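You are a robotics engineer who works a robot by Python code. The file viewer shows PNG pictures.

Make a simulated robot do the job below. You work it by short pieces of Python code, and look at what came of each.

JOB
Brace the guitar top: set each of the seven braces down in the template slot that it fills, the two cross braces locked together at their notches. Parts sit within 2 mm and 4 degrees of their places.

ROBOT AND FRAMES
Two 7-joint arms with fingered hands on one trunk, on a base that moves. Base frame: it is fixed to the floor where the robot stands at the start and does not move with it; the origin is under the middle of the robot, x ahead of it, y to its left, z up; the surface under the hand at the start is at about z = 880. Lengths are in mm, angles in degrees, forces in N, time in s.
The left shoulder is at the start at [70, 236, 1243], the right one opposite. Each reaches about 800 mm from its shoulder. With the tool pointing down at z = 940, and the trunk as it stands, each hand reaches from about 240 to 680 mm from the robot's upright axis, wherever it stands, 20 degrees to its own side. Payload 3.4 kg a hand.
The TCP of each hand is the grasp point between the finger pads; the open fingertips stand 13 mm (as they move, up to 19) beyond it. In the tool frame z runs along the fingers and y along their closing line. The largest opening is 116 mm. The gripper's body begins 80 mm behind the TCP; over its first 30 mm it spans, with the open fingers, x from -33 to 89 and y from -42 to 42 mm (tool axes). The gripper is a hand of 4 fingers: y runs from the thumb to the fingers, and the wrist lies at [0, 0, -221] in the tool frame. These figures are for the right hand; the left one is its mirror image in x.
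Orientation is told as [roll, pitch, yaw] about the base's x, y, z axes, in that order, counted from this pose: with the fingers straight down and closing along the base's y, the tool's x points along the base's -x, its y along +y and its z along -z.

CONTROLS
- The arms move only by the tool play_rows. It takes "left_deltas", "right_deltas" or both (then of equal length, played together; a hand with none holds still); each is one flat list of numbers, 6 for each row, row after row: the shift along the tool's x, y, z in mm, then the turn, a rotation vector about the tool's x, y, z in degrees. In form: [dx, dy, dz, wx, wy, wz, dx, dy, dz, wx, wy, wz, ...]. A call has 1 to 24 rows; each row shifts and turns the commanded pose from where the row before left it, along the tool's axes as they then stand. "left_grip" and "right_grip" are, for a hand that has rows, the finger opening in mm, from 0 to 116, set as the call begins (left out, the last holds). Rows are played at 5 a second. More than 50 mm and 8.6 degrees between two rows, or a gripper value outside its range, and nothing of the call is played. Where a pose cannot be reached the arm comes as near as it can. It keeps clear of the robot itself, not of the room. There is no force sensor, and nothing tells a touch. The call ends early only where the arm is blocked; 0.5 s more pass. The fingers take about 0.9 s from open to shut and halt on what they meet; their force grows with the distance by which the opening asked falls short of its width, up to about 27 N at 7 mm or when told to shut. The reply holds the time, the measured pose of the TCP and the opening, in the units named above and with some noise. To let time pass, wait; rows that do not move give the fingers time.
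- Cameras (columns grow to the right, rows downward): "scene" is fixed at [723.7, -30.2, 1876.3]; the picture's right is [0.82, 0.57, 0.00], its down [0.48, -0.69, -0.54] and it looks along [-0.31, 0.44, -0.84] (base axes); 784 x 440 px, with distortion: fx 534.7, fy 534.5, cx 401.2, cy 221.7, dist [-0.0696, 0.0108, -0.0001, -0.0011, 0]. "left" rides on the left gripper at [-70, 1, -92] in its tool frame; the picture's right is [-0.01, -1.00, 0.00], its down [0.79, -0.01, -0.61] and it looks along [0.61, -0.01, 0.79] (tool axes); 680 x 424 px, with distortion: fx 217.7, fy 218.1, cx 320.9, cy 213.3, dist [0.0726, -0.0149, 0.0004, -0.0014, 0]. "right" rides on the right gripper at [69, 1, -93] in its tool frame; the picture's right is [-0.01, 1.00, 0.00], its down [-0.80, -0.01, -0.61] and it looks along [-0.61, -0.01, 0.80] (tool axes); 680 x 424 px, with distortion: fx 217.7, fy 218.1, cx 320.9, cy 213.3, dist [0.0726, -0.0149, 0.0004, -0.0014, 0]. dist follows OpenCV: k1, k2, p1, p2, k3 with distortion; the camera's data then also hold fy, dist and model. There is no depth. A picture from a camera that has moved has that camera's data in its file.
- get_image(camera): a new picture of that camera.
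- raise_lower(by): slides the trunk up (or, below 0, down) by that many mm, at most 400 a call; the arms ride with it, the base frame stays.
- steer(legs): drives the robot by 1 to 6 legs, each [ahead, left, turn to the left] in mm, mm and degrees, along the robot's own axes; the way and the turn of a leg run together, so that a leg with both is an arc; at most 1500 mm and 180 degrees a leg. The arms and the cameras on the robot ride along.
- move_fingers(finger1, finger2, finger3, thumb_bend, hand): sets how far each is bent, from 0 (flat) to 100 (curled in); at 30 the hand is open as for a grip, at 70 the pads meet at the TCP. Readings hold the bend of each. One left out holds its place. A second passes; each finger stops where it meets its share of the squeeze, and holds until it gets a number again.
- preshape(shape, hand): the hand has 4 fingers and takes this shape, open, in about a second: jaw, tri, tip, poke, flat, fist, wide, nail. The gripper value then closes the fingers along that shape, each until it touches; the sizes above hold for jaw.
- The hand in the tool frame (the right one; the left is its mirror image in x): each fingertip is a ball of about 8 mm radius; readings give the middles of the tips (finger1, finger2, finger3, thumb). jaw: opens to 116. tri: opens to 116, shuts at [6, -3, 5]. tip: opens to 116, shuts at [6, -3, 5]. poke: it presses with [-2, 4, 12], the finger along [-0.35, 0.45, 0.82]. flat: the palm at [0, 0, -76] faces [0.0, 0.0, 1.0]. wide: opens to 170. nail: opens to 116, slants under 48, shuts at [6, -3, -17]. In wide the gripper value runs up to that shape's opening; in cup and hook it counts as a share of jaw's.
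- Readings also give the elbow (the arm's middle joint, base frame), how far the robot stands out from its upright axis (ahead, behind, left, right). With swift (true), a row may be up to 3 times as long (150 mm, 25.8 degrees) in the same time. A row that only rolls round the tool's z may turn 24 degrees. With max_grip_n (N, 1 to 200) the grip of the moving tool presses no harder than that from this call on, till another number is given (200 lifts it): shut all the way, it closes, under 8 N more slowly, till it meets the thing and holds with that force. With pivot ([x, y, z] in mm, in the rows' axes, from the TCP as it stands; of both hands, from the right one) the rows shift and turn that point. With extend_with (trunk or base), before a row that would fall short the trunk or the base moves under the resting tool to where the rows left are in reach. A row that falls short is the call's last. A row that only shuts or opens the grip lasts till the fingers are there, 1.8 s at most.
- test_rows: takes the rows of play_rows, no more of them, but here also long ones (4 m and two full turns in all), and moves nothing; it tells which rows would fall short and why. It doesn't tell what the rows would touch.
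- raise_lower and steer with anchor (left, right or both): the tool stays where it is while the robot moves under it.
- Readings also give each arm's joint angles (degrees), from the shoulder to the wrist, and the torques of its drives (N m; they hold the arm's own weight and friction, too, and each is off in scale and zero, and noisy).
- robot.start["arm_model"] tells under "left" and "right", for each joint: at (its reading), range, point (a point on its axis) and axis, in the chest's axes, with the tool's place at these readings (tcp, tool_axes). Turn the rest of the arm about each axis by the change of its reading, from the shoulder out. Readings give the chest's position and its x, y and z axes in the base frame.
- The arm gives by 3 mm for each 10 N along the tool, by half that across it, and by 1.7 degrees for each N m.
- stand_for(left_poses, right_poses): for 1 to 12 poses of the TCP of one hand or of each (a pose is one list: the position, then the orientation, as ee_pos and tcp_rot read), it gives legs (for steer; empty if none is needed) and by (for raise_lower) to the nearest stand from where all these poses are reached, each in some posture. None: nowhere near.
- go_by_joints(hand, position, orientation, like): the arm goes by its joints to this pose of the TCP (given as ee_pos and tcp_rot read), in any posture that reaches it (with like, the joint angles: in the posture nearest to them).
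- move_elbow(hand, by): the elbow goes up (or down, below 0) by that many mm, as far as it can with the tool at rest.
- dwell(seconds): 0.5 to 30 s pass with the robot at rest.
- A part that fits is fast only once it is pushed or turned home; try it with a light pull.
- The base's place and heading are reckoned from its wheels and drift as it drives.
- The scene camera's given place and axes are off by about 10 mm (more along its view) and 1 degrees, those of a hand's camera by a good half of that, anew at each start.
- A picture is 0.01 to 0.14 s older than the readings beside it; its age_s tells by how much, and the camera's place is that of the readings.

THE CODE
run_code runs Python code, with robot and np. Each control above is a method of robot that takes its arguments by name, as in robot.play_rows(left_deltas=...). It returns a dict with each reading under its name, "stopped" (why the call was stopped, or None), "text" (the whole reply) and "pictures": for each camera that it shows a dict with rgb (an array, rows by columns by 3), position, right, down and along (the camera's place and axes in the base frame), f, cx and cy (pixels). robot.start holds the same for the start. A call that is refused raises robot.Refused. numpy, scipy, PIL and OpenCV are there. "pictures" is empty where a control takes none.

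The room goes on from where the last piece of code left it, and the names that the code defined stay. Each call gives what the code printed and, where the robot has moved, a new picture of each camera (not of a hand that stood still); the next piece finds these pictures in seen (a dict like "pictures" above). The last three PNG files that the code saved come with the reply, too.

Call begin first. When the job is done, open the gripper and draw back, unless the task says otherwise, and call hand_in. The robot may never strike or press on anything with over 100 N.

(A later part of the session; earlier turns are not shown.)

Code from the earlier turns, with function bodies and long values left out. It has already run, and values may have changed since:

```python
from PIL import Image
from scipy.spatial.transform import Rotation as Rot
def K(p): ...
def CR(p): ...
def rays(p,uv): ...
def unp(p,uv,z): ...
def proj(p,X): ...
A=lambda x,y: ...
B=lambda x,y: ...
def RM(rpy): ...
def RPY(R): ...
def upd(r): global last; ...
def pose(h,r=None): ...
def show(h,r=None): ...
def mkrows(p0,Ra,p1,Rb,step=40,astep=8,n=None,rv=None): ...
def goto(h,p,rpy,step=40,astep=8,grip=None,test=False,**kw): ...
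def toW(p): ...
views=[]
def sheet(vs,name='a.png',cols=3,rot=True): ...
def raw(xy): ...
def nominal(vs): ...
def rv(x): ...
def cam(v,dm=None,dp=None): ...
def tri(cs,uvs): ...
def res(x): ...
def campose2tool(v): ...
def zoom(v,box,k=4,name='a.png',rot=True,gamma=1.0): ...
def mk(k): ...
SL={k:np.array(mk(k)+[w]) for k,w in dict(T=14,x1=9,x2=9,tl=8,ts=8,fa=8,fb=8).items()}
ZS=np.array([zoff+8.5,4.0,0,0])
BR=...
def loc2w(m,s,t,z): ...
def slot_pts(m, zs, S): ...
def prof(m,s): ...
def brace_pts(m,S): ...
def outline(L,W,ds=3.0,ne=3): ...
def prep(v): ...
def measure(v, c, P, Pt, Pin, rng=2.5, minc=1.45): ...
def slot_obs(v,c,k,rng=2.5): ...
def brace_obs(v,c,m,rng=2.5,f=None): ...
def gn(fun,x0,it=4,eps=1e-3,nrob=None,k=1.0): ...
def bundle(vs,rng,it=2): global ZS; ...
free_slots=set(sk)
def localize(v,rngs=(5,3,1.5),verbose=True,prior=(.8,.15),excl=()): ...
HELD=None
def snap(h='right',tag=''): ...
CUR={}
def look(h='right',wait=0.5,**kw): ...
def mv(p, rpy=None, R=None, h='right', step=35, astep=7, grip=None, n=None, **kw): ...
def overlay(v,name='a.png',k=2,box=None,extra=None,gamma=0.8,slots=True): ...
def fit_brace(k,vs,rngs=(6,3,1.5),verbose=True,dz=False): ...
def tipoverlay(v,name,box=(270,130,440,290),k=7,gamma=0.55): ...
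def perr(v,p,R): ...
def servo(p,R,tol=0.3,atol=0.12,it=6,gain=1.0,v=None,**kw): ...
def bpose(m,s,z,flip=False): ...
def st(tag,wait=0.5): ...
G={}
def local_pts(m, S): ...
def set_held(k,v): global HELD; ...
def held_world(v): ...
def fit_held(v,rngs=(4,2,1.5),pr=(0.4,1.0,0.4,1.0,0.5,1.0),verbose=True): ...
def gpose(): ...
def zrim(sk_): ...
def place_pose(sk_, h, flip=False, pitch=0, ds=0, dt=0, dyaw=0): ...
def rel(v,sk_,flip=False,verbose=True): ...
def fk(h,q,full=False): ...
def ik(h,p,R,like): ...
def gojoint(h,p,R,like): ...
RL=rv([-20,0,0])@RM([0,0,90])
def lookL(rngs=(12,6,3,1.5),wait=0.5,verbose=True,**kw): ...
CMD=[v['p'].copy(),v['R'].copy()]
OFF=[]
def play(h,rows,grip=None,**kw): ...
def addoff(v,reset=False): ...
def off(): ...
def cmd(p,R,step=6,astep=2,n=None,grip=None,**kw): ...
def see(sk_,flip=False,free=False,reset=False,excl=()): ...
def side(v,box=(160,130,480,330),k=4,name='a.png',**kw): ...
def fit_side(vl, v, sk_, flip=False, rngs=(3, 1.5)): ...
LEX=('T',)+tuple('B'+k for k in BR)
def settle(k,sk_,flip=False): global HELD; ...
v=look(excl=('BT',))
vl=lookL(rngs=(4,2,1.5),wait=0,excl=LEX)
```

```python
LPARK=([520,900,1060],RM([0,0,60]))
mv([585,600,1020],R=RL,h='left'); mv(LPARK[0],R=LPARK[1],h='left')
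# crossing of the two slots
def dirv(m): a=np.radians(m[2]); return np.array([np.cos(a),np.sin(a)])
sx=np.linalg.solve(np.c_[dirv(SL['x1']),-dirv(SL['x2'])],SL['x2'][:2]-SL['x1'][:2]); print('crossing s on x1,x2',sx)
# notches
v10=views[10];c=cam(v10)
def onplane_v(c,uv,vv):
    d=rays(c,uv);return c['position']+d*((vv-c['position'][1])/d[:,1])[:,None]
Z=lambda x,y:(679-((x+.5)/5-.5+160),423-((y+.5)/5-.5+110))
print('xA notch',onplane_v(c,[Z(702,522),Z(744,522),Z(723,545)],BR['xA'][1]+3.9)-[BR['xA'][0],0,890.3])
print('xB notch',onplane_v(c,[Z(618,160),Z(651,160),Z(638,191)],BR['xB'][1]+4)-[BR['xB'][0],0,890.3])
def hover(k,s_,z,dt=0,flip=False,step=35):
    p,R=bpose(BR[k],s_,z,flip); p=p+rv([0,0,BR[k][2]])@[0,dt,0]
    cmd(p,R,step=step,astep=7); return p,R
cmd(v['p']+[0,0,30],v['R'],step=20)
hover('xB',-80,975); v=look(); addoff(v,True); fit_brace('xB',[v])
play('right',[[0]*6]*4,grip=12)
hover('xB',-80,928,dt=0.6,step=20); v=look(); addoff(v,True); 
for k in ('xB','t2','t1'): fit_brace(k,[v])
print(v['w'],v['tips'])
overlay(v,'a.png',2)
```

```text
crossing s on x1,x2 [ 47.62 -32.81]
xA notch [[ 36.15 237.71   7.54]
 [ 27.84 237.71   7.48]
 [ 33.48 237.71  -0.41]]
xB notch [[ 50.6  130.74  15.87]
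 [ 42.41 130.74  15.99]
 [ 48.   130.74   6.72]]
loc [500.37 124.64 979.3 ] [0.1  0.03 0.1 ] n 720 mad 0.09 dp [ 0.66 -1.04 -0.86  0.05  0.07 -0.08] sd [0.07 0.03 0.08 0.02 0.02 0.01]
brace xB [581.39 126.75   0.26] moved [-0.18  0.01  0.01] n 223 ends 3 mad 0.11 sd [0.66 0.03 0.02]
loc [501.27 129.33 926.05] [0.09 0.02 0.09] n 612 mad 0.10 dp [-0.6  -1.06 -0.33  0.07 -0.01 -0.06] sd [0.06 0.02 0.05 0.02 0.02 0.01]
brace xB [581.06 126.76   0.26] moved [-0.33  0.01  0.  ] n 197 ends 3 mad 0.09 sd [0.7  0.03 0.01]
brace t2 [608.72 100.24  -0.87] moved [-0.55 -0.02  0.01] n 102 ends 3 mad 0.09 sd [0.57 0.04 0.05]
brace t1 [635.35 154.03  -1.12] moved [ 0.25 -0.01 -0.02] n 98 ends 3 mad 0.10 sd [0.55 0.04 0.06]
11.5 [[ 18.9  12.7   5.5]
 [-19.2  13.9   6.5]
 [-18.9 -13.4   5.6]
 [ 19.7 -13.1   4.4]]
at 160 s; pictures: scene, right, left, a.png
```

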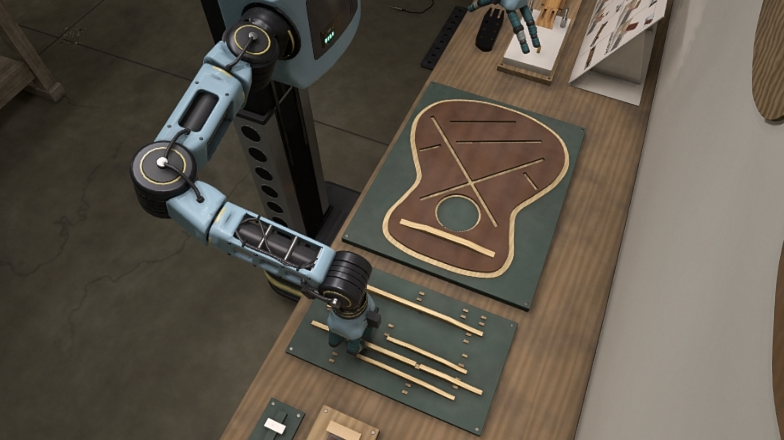

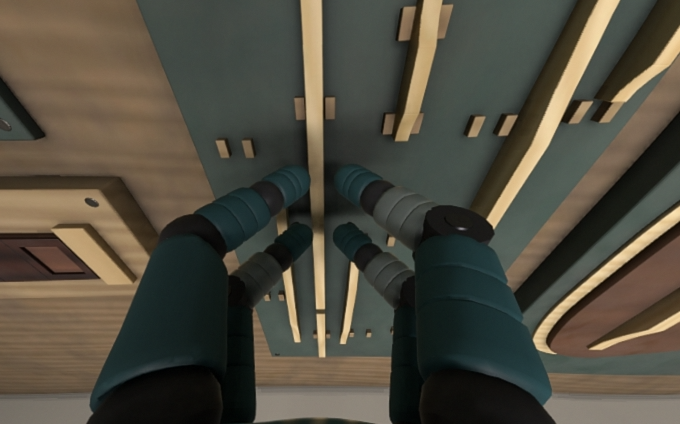

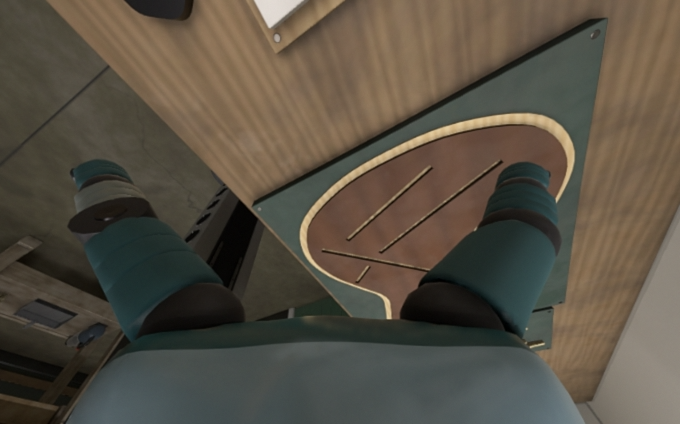

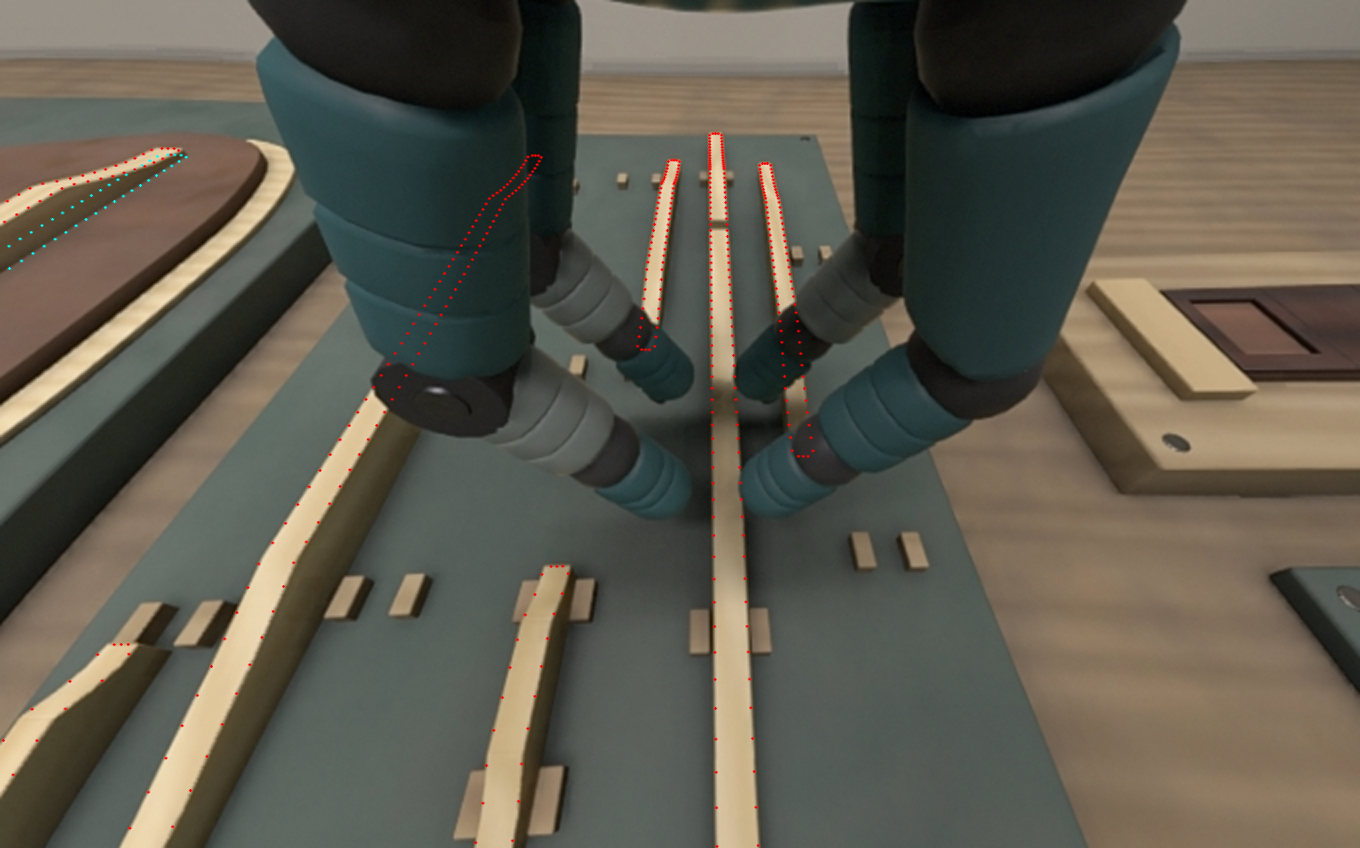

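```python
BR['xB'][0]=581.58;BR['t2'][0]=609.26;BR['t1'][0]=635.1
def chk(k,vs,thr=(1.5,0.2,0.1)):
    m=BR[k].copy();x=fit_brace(k,vs,verbose=False)
    if (np.abs(x[:3])<thr).all(): BR[k]=m; print('   ',k,'unmoved',x)
    else: print('   ',k,'MOVED',x)
    return x
def srv(p,R,tol=(1.0,0.4,0.5),atol=0.45,it=5,step=6,keep=3,**kw):
    for i in range(it):
        cmd(p,R,step=step); v=look(verbose=False,**kw); addoff(v); del OFF[:-keep]
        e=v['R'].T@(v['p']-p);a=Rot.from_matrix(R.T@v['R']).as_rotvec(degrees=True); print('   tool err',e,a)
        if (np.abs(e)<tol).all() and np.abs(a).max()<atol: break
    return v
def bp(k,s_,z,dt=0,flip=False):
    p,R=bpose(BR[k],s_,z,flip); return p+rv([0,0,BR[k][2]])@[0,dt,0],R
v=srv(*bp('xB',-80,915,0.4),tol=(1,0.4,1.0)); chk('xB',[v])
v=srv(*bp('xB',-80,911,0.4),tol=(1,0.6,1.0),step=2); chk('xB',[v]); chk('t2',[v])
overlay(v,'a.png',3,(250,120,470,340))
```

```text
tool err [ 0.6  -1.14 -0.52] [-0.13  0.11 -0.34]
   tool err [ 0.55 -0.21  0.03] [ 0.18  0.06 -0.01]
    xB unmoved [-0.16 -0.02 -0.01]
   tool err [0.2  0.16 0.71] [ 0.18  0.07 -0.01]
    xB unmoved [-1.26 -0.03 -0.01]
    t2 unmoved [-0.1   0.01  0.  ]
at 164 s; pictures: scene, right, a.png
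```

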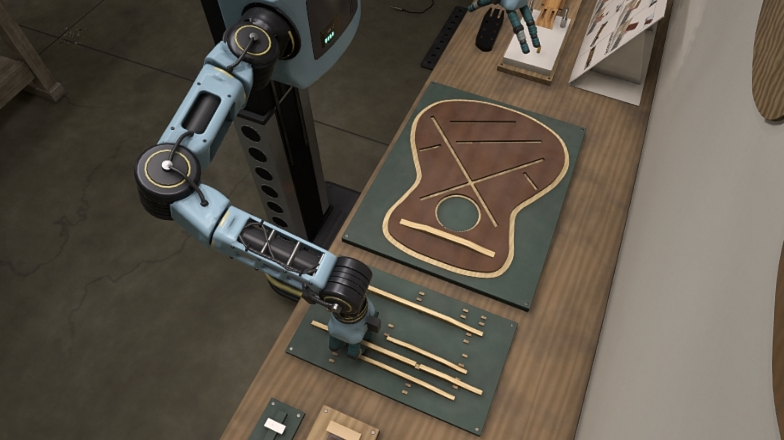

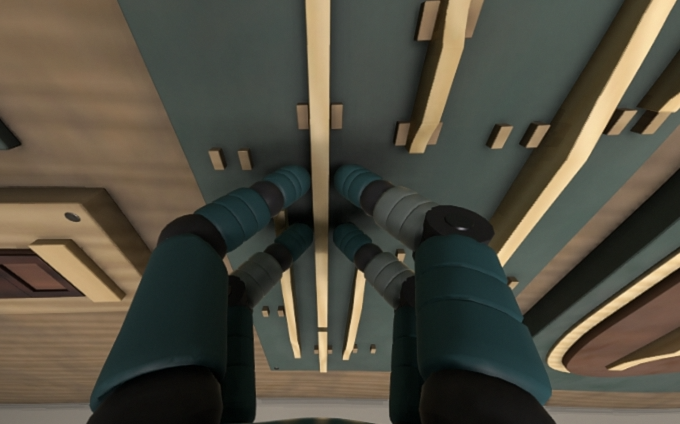

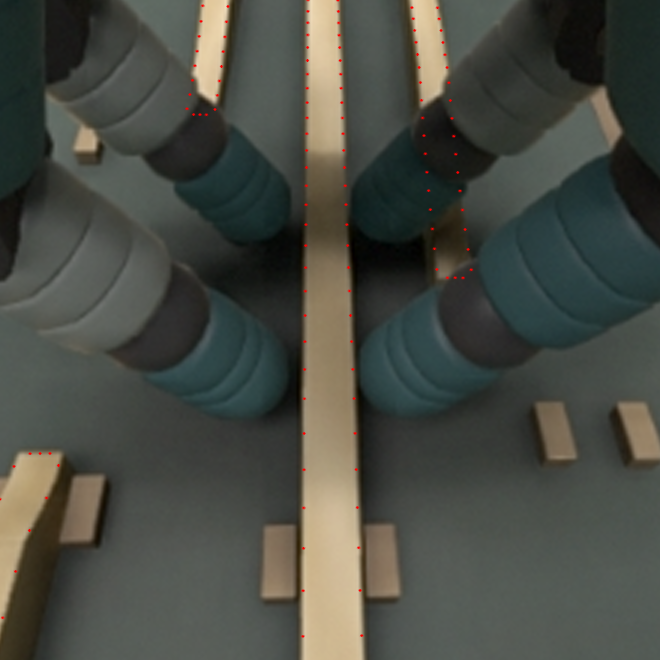

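```python
v=srv(*bp('xB',-80,907.8,0.1),tol=(1,0.6,0.45),step=1.5,it=4); chk('xB',[v],(2,.2,.1)); chk('t2',[v])
def grab(k,v,F=10):
    set_held(k,v); G['xk']=None; G['xb']=np.zeros(6); xb=fit_held(v).copy(); G['xb']=xb*np.array([1,0,1,1,1,0]); print('t0',G['t0'])
    play('right',[[0]*6]*6,grip=0,max_grip_n=F)
    v=look(); fit_held(v); print(v['w'],v['tips'].ravel()); return v
v=grab('xB',v)
overlay(v,'a.png',2,extra=v['held'])
```

```text
tool err [-0.15  0.78 -0.15] [ 0.18  0.06 -0.01]
   tool err [-1.13  0.28 -0.37] [-0.05 -0.35 -0.02]
   tool err [-0.17 -0.11 -0.57] [-0.05 -0.36 -0.02]
   tool err [ 0.01 -0.83 -0.13] [ 0.11  0.18 -0.01]
    xB unmoved [-0.74 -0.01 -0.01]
    t2 unmoved [-0.02  0.01 -0.  ]
held x [ 0.04  0.   -0.21  0.11  0.08  0.01] n 201 ends 3 mad 0.12 sd [0.4  0.02 0.3  0.36 0.09 0.01]
t0 [-80.06   0.75  17.35]
loc [501.51 125.67 907.91] [-0.1   0.17  0.25] n 386 mad 0.10 dp [ 0.43 -0.96 -0.08 -0.09  0.05 -0.04] sd [0.08 0.03 0.05 0.02 0.02 0.01]
held x [ 0.06 -0.34 -0.44 -0.01  0.14 -0.39] n 193 ends 3 mad 0.10 sd [0.4  0.02 0.3  0.37 0.09 0.01]
5.3 [ 19.1   8.9   4.1 -18.6  10.1   3.6 -19.1  -8.9   3.7  18.9 -10.1   3.9]
at 171 s; pictures: scene, right, a.png
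```

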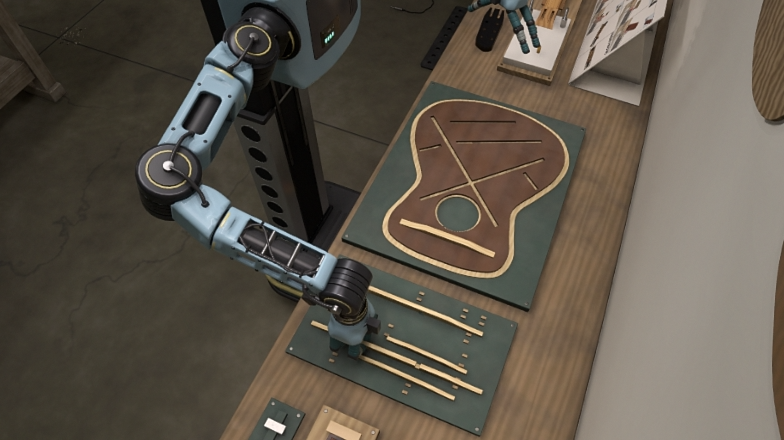

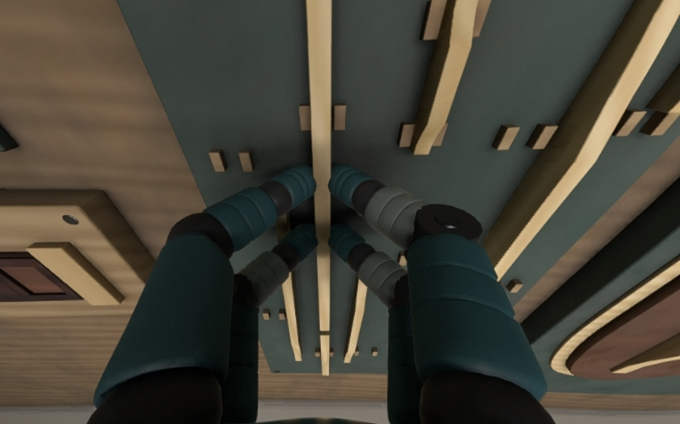

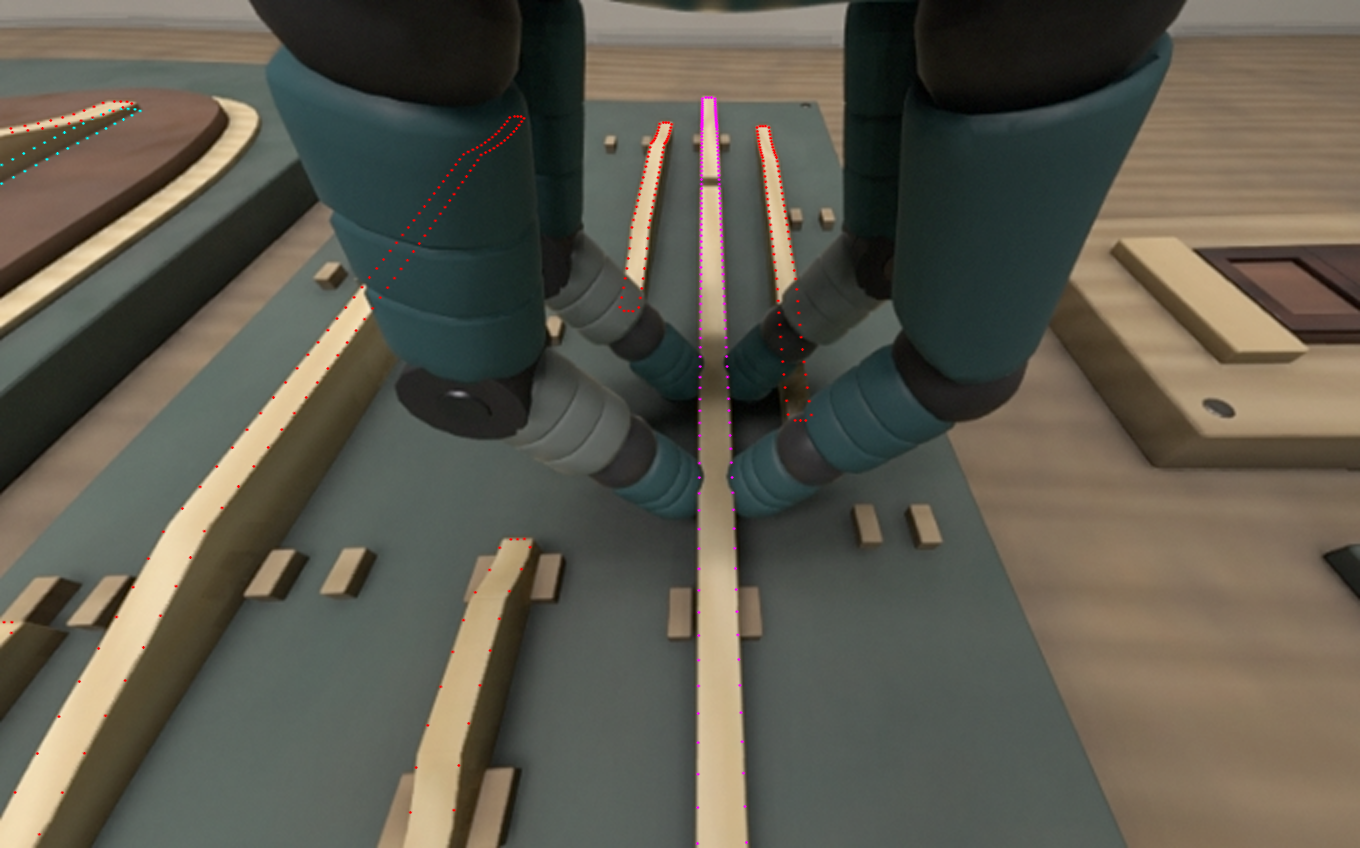

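```python
def lift(d,step):
    n=int(np.ceil(d/step)); dl=CMD[1].T@np.array([0,0,d/n]); play('right',[list(dl)+[0,0,0]]*n)
lift(8,2); v=look(); fit_held(v); print(v['w'])
lift(45,9); v=look(); fit_held(v,rngs=(6,3,1.5)); print(v['w']); addoff(v,True)
overlay(v,'a.png',2,extra=v['held'])
```

```text
loc [501.08 125.7  914.37] [-0.11  0.19  0.27] n 391 mad 0.11 dp [-0.65  0.7   0.28 -0.03  0.02 -0.01] sd [0.07 0.03 0.06 0.02 0.02 0.01]
held x [ 0.05 -0.33 -0.5   0.41  0.41 -0.5 ] n 192 ends 3 mad 0.12 sd [0.4  0.02 0.31 0.38 0.09 0.01]
5.3
loc [502.94 125.42 961.63] [-0.1   0.19  0.28] n 439 mad 0.09 dp [ 0.06  0.38 -0.64 -0.05  0.05 -0.  ] sd [0.08 0.03 0.09 0.02 0.02 0.02]
held x [ 0.07 -0.33 -0.45  0.51  0.39 -0.5 ] n 191 ends 3 mad 0.13 sd [0.4  0.02 0.31 0.38 0.09 0.01]
5.3
at 174 s; pictures: scene, right, a.png
```

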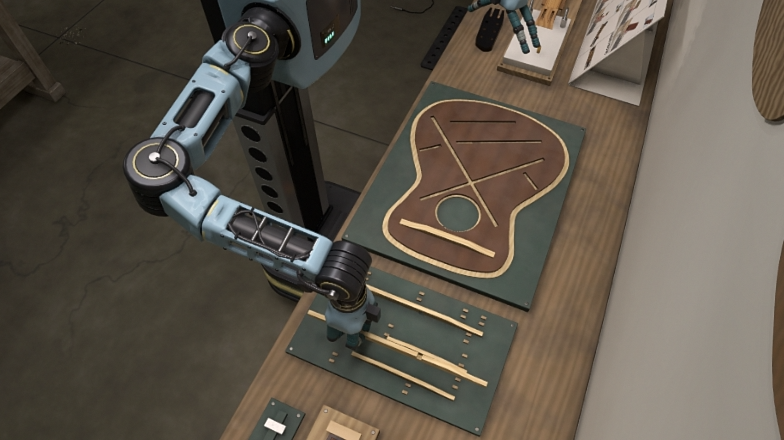

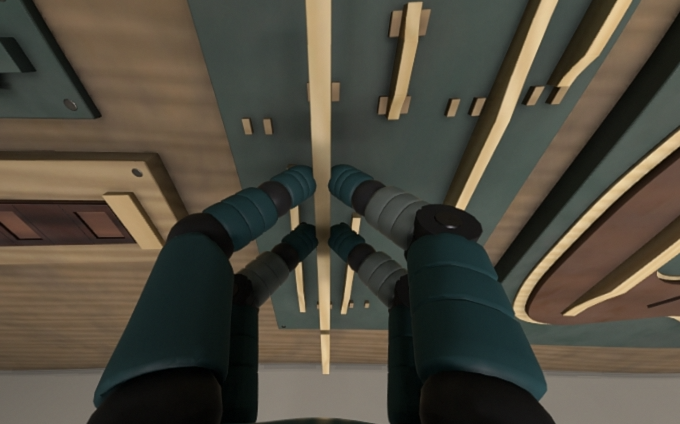

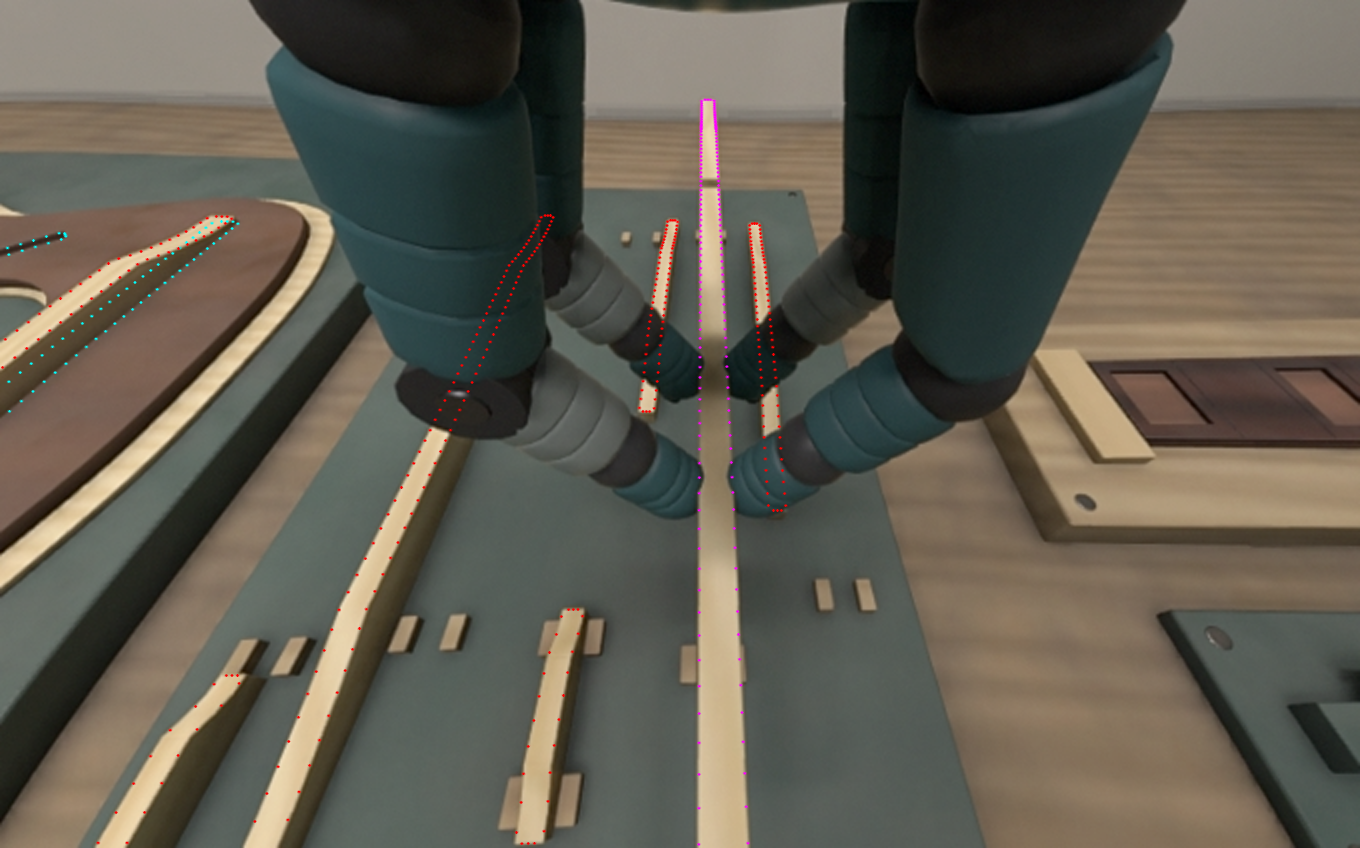

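```python
def leftview(sk_,s_,side_=1,d=108,z=938,tilt=20):
    m=SL[sk_];a=dirv(m);n=side_*np.array([-a[1],a[0]]);p=m[:2]+s_*a+d*n
    return np.r_[p,z],RM([0,tilt,np.degrees(np.arctan2(n[1],n[0]))])
def left_to(p,R):
    if CUR['left'][0][2]<1000: mv(CUR['left'][0]+[0,0,70],h='left')
    mv(np.r_[p[:2],1020],R=R,h='left'); mv(p,R=R,h='left',step=20); show('left')
def left_park():
    mv(CUR['left'][0]+[0,20,85],h='left'); mv(LPARK[0],R=LPARK[1],h='left')
cmd(*place_pose('x1',45),step=25,astep=4); v=see('x1',free=True,reset=True)
cmd(*place_pose('x1',14,pitch=0.8,ds=-1.5),step=10); v=see('x1',free=True,reset=True)
left_to(*leftview('x1',-60))
v=see('x1',free=True,reset=True)
LDP=np.array([0,0,10.,0,0,0]); vl=lookL(excl=('x1',)+tuple('B'+k for k in BR if k!='T')); LDP=vl['dp'].copy()
im=overlay(vl,None,3,(100,60,560,330),extra=v['held']); Image.fromarray(np.ascontiguousarray(im[::-1,::-1])).save('a.png')
fit_side(vl,v,'x1')
```

```text
ends(s,t,h) - [-2.14 -1.26 45.76] + [-2.17  2.84 45.73] roll 0.9 x [ 0.06 -0.43 -0.42 -0.19  0.35 -0.96]
      hand defl [0. 0. 0. 0. 0. 0.] sd [0.1  0.07 0.09] w 5.1
   ends(s,t,h) - [-2.27  0.92 14.28] + [-2.3  -0.35 10.04] roll -0.1 x [ 0.05 -0.43 -0.38 -0.07  0.36 -0.98]
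      hand defl [0. 0. 0. 0. 0. 0.] sd [0.08 0.05 0.08] w 5.1
left [578.01 715.04 936.6 ] [ 0.  20.2 45.2] w 167.1 q [74.2, 29.5, -85.5, 81.2, -83.1, 82.6, 4.5]
   ends(s,t,h) - [-1.51  0.68 13.92] + [-1.54 -0.56  9.57] roll -0.1 x [ 0.05 -0.43 -0.39 -0.01  0.37 -0.99]
      hand defl [0. 0. 0. 0. 0. 0.] sd [0.09 0.06 0.1 ] w 5.1
loc [580.18 715.44 948.33] [-0.49 20.   45.55] n 174 mad 0.08 dp [ 1.16  0.51 10.74 -0.27 -0.5   0.51] sd [0.31 0.12 0.1  0.03 0.06 0.04]
   SIDE ends - [-0.93  0.66 14.71] + [-0.98 -0.59  9.17] dx [0.63 0.11 0.11] sd [0.37 0.05 0.04] n 129 ends 3
at 188 s; pictures: scene, right, left, a.png
```

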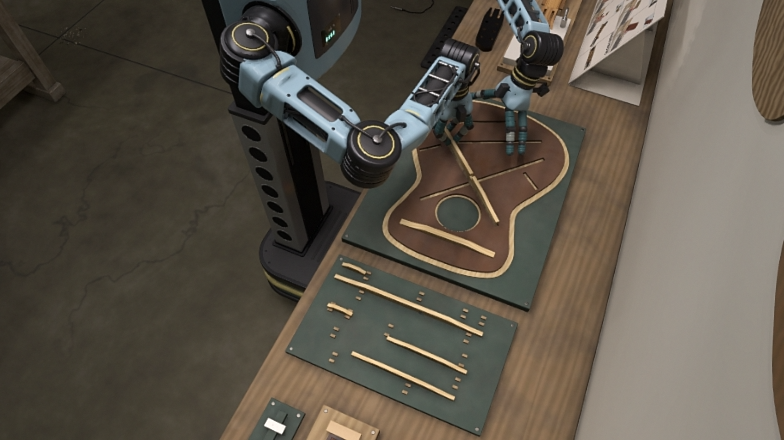

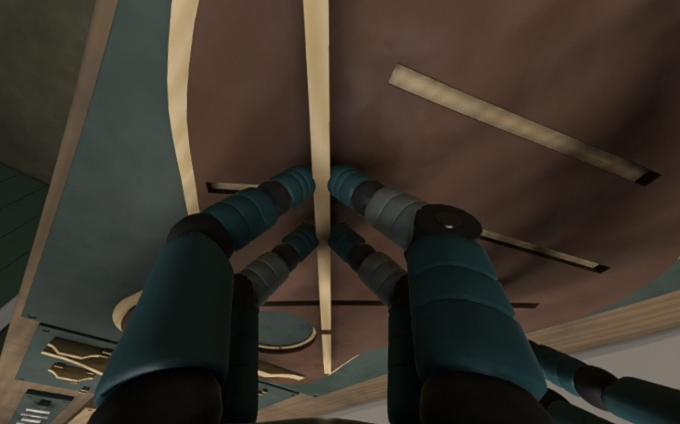

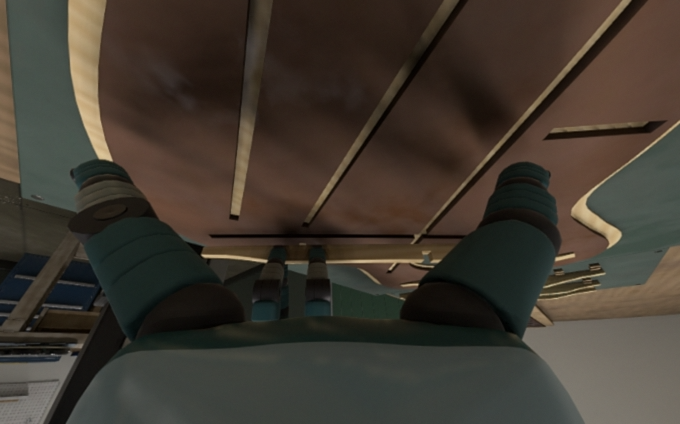

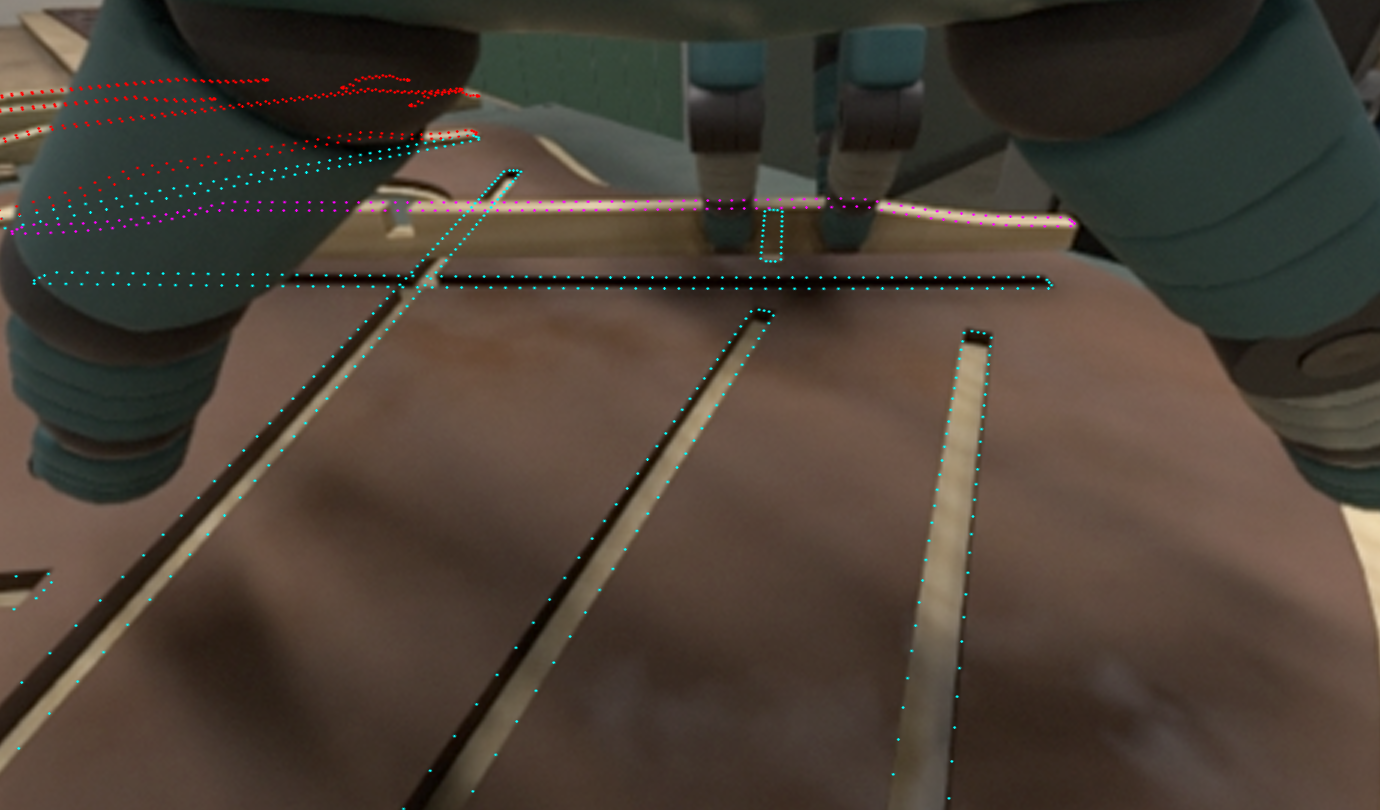

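```python
def corr(sk_,dE,flip=False,step=0.8,droll=0):
    # shift the commanded pose so that the brace's ends move by dE (2x3, slot axes)
    dE=np.array(dE,float);L=BR[G['k']][3];Rs=rv([0,0,SL[sk_][2]+(180 if flip else 0)])
    d=Rs@dE.mean(0);w=Rs@np.degrees([np.radians(droll),-(dE[1,2]-dE[0,2])/L,(dE[1,1]-dE[0,1])/L])
    pb=CMD[0]+CMD[1]@G['t'];dR=rv(w)
    p1=pb+d+dR@(CMD[0]-pb);R1=dR@CMD[1]
    n=int(max(1,np.ceil(np.abs(dE).max()/step)))
    r=play('right',mkrows(CMD[0],CMD[1],p1,R1,n=min(n,24)))
    if 'out of reach' in r['text'] or r.get('stopped'): raise RuntimeError(r['text'])
def aim(sk_,v,T,flip=False,tol=None,it=6,gain=0.7,first=1.0,step=1.5):
    T=np.array(T,float)
    for i in range(it):
        e=T-v['E']
        if tol is not None and (np.abs(e)<tol).all(): print('   ok');break
        corr(sk_,e*(first if i==0 else gain),flip,step); v=see(sk_,flip,free=True)
    return v
def sidelook(v,sk_,flip=False,box=(100,130,560,330),k=3):
    vl=lookL(rngs=(4,2,1.5),wait=0,verbose=False,excl=(sk_,)+tuple('B'+k for k in BR if BR[k][1]<300))
    im=overlay(vl,None,k,box,extra=v['held'],slots=False); Image.fromarray(np.ascontiguousarray(im[::-1,::-1])).save('a.png')
    return fit_side(vl,v,sk_,flip)
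v=aim('x1',v,[[-1.5,0,6.5],[-1.5,0,2.0]],tol=np.array([[0.8,0.9,1.2],[0.8,0.3,1.0]]))
sidelook(v,'x1')
```

```text
ends(s,t,h) - [-0.95 -0.81  7.81] + [-0.98  0.17  2.82] roll -0.4 x [ 0.05 -0.43 -0.41  0.15  0.4  -1.  ]
      hand defl [-0.28 -0.25 -0.58  0.04  0.02 -0.08] sd [0.08 0.05 0.1 ] w 5.1
   ends(s,t,h) - [-0.92 -0.64  7.22] + [-0.96  0.37  2.21] roll -0.2 x [ 0.04 -0.44 -0.34  0.02  0.4  -1.  ]
      hand defl [-0.46 -0.31 -0.59  0.02  0.06 -0.13] sd [0.08 0.05 0.1 ] w 5.1
   ends(s,t,h) - [-0.89 -0.55  6.8 ] + [-0.94  0.66  1.03] roll -0.7 x [ 0.02 -0.31 -0.26  0.51  0.53 -1.05]
      hand defl [-0.69 -0.32 -0.35  0.02  0.08 -0.18] sd [0.08 0.05 0.1 ] w 5.4
   ends(s,t,h) - [-1.82  0.64  7.52] + [-1.88 -0.81  1.11] roll -1.0 x [-0.01 -0.31 -0.25  0.72  0.56 -1.09]
      hand defl [-0.16  0.04 -0.7   0.06  0.24  0.13] sd [0.08 0.05 0.1 ] w 5.4
   ends(s,t,h) - [-1.6   0.7   6.24] + [-1.62 -0.81  2.36] roll -1.2 x [-0.   -0.31 -0.28  0.69  0.58 -1.09]
      hand defl [ 0.09  0.36 -0.11  0.24 -0.01  0.28] sd [0.08 0.05 0.1 ] w 5.4
   ends(s,t,h) - [-1.53  0.69  6.35] + [-1.55  1.51  2.8 ] roll -0.9 x [-0.01 -0.31 -0.22  0.61  0.56 -1.09]
      hand defl [ 0.19  0.88 -0.18 -0.01 -0.12  0.05] sd [0.08 0.05 0.1 ] w 5.4
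   SIDE ends - [-1.02  0.68  7.27] + [-1.05  1.49  2.67] dx [0.56 0.31 0.09] sd [0.34 0.05 0.04] n 134 ends 3
at 195 s; pictures: scene, right, a.png
```

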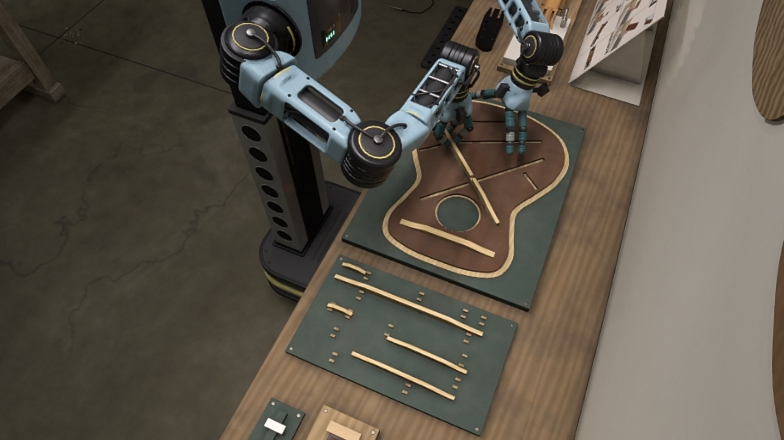

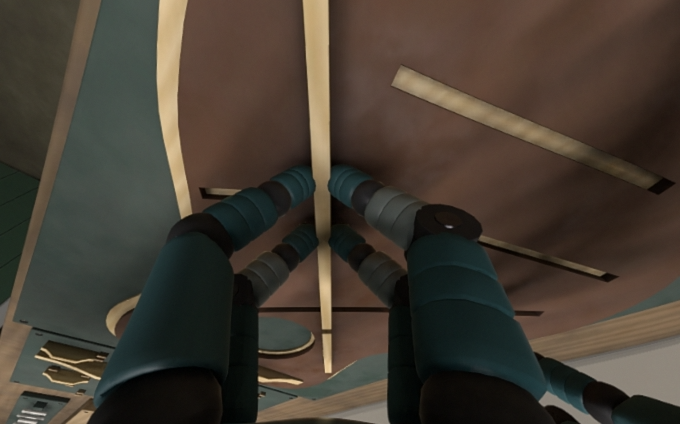

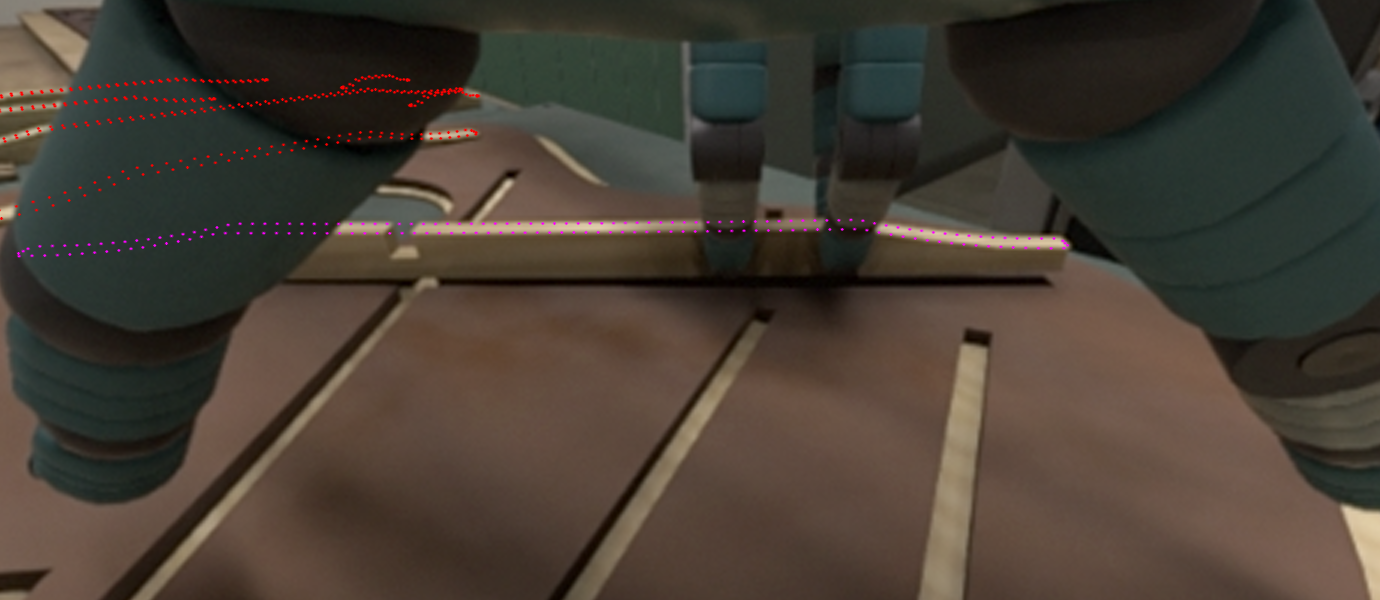

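```python
corr('x1',[[0,-0.7,-3.0],[0,-0.7,-4.8]]); v=see('x1')
for i in range(5):
    E=v['E']
    if E[1,2]<-0.8: break
    d=-np.sign(E[1,1])*np.clip(abs(E[1,1]),0.5,0.9)
    corr('x1',[[0,d*0.6,-0.2],[0,d,-0.3]],step=0.3); v=see('x1')
sidelook(v,'x1')
```

```text
ends(s,t,h) - [-1.13 -0.63  1.8 ] + [-1.14  1.54  1.39] roll -0.5 x [-0.01 -0.3  -0.31  0.32 -0.34 -1.27]
      hand defl [-0.02  0.51  0.14 -0.15 -0.04  0.02] sd [0.08 0.05 0.1 ] w 5.5
   ends(s,t,h) - [-1.43 -1.56  1.29] + [-1.44  1.12  1.08] roll -0.6 x [-0.04 -0.32 -0.28  0.49 -0.37 -1.33]
      hand defl [ 0.3   0.41  0.34 -0.14 -0.06 -0.06] sd [0.08 0.05 0.09] w 5.5
   ends(s,t,h) - [-1.45 -1.51  1.36] + [-1.46  1.11  1.12] roll -0.6 x [-0.03 -0.31 -0.28  0.5  -0.37 -1.32]
      hand defl [ 0.34  1.07  0.04 -0.15 -0.07 -0.12] sd [0.08 0.05 0.1 ] w 5.5
   ends(s,t,h) - [-1.87 -1.    1.77] + [-1.89  0.42 -1.53] roll 0.5 x [-0.   -0.24 -0.3  -0.63  0.1  -1.18]
      hand defl [ 0.62  1.55  0.27 -0.18 -0.04 -0.13] sd [0.08 0.05 0.09] w 5.5
   SIDE ends - [-1.96 -1.03  2.54] + [-1.99  0.39 -1.67] dx [-0.05  0.23  0.06] sd [0.37 0.05 0.04] n 135 ends 3
at 201 s; pictures: scene, right, a.png
```

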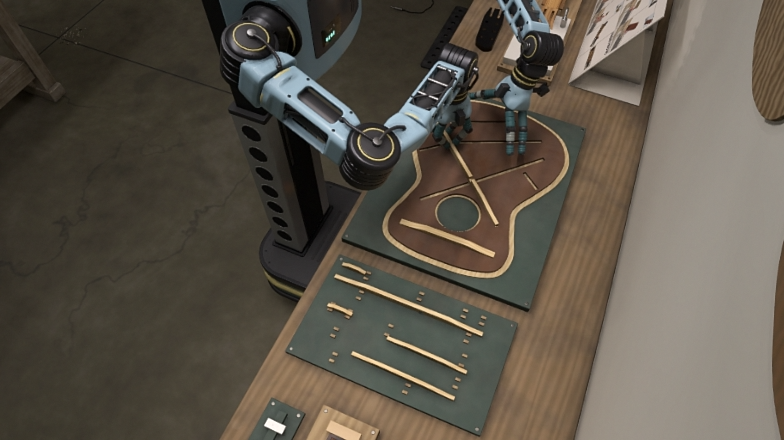

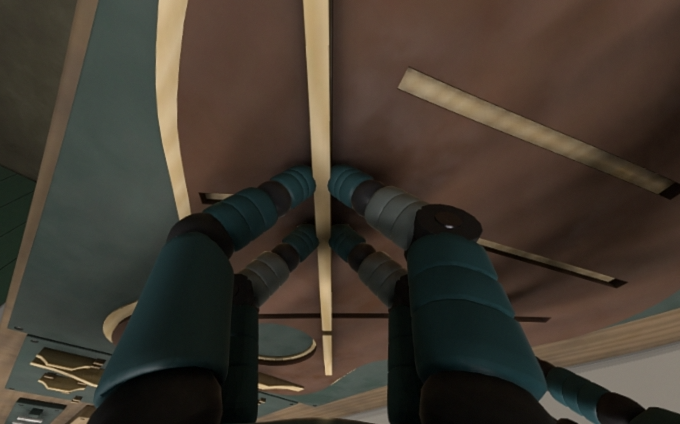

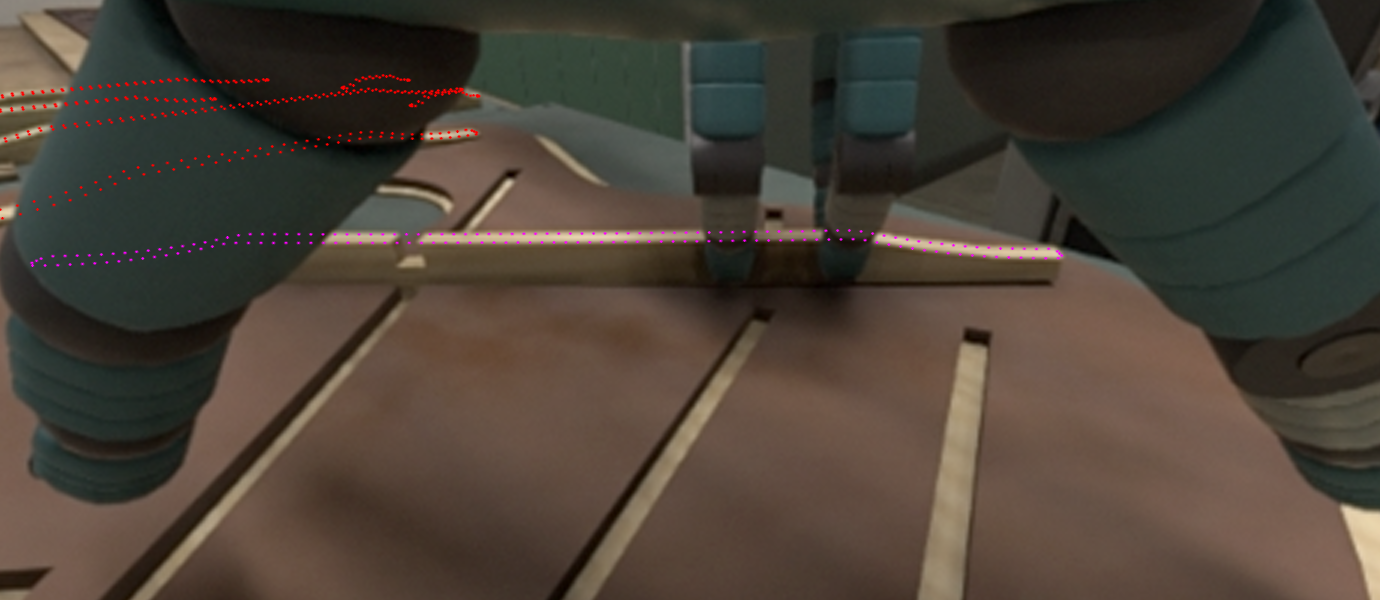

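```python
corr('x1',[[1.7,1.0,0],[1.7,0.6,-0.5]],step=0.4); v=see('x1')
for i in range(3):
    E=v['E']
    if abs(E[0,0])<0.45 and abs(E[0,1])<0.4: break
    ds=-0.8*E[0,0];dt=-0.8*E[0,1]
    corr('x1',[[ds,dt,0],[ds,dt*0.6,0]],step=0.4); v=see('x1')
sidelook(v,'x1')
```

```text
ends(s,t,h) - [-0.24 -0.8   2.71] + [-0.32  0.13 -4.74] roll -0.3 x [-0.01 -0.29 -0.21  0.16  0.7  -1.11]
      hand defl [ 0.57  0.96  0.21 -0.17 -0.03 -0.19] sd [0.08 0.05 0.09] w 5.5
   ends(s,t,h) - [-0.13  0.5   1.9 ] + [-0.19  0.44 -4.38] roll -0.5 x [ 0.05 -0.31 -0.28  0.38  0.52 -0.97]
      hand defl [ 0.63  1.51  0.77 -0.13 -0.05 -0.2 ] sd [0.08 0.05 0.09] w 5.5
   ends(s,t,h) - [0.04 0.34 2.71] + [-0.03  0.44 -4.17] roll -0.2 x [ 0.05 -0.41 -0.31  0.04  0.58 -0.94]
      hand defl [ 0.56  1.77  0.16 -0.14 -0.01 -0.23] sd [0.08 0.05 0.09] w 5.6
   SIDE ends - [0.1  0.32 3.51] + [ 0.01  0.42 -4.39] dx [0.1  0.21 0.08] sd [0.34 0.05 0.04] n 135 ends 3
at 205 s; pictures: scene, a.png
```

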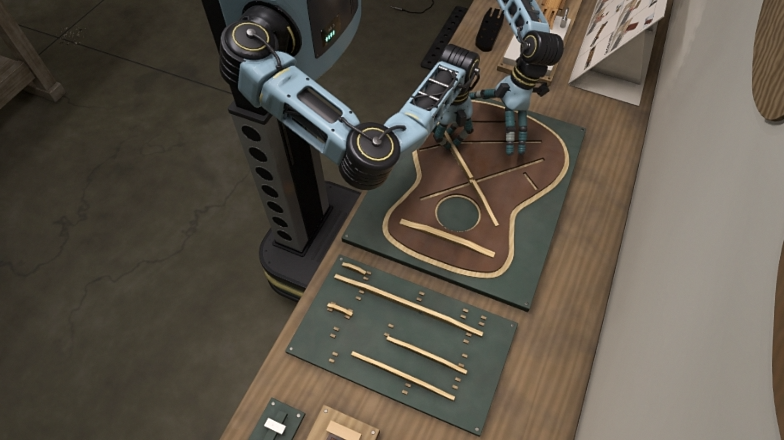

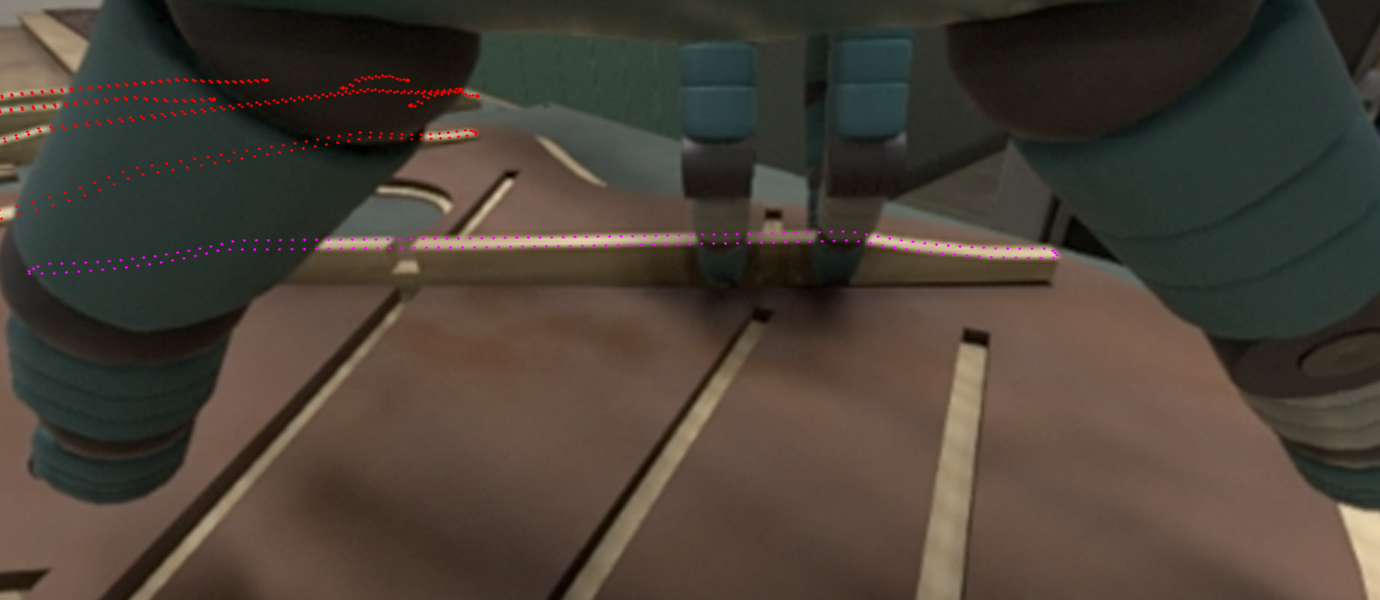

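```python
corr('x1',[[0.1,-0.1,-3.0],[0.1,0,1.0]],step=0.5); v=see('x1')
corr('x1',[[0,0,-2.2],[0,0,0.5]],step=0.5); v=see('x1')
sidelook(v,'x1')
```

```text
ends(s,t,h) - [ 0.03 -0.34 -0.12] + [ 0.01  0.35 -4.29] roll -0.2 x [ 0.06 -0.39 -0.35 -0.2   0.54 -0.95]
      hand defl [ 0.55  1.31  0.36  0.08  0.24 -0.31] sd [0.08 0.05 0.09] w 5.6
   ends(s,t,h) - [ 0.04 -0.27 -2.28] + [ 0.03  0.27 -4.43] roll 0.4 x [ 0.03 -0.45 -0.25 -0.46  0.76 -1.35]
      hand defl [ 0.57  1.25  0.42 -0.21  0.14  0.12] sd [0.08 0.05 0.09] w 6.0
   SIDE ends - [ 0.21 -0.29 -1.29] + [ 0.19  0.25 -4.62] dx [0.22 0.32 0.11] sd [0.35 0.05 0.04] n 140 ends 3
at 208 s; pictures: scene, right, a.png
```

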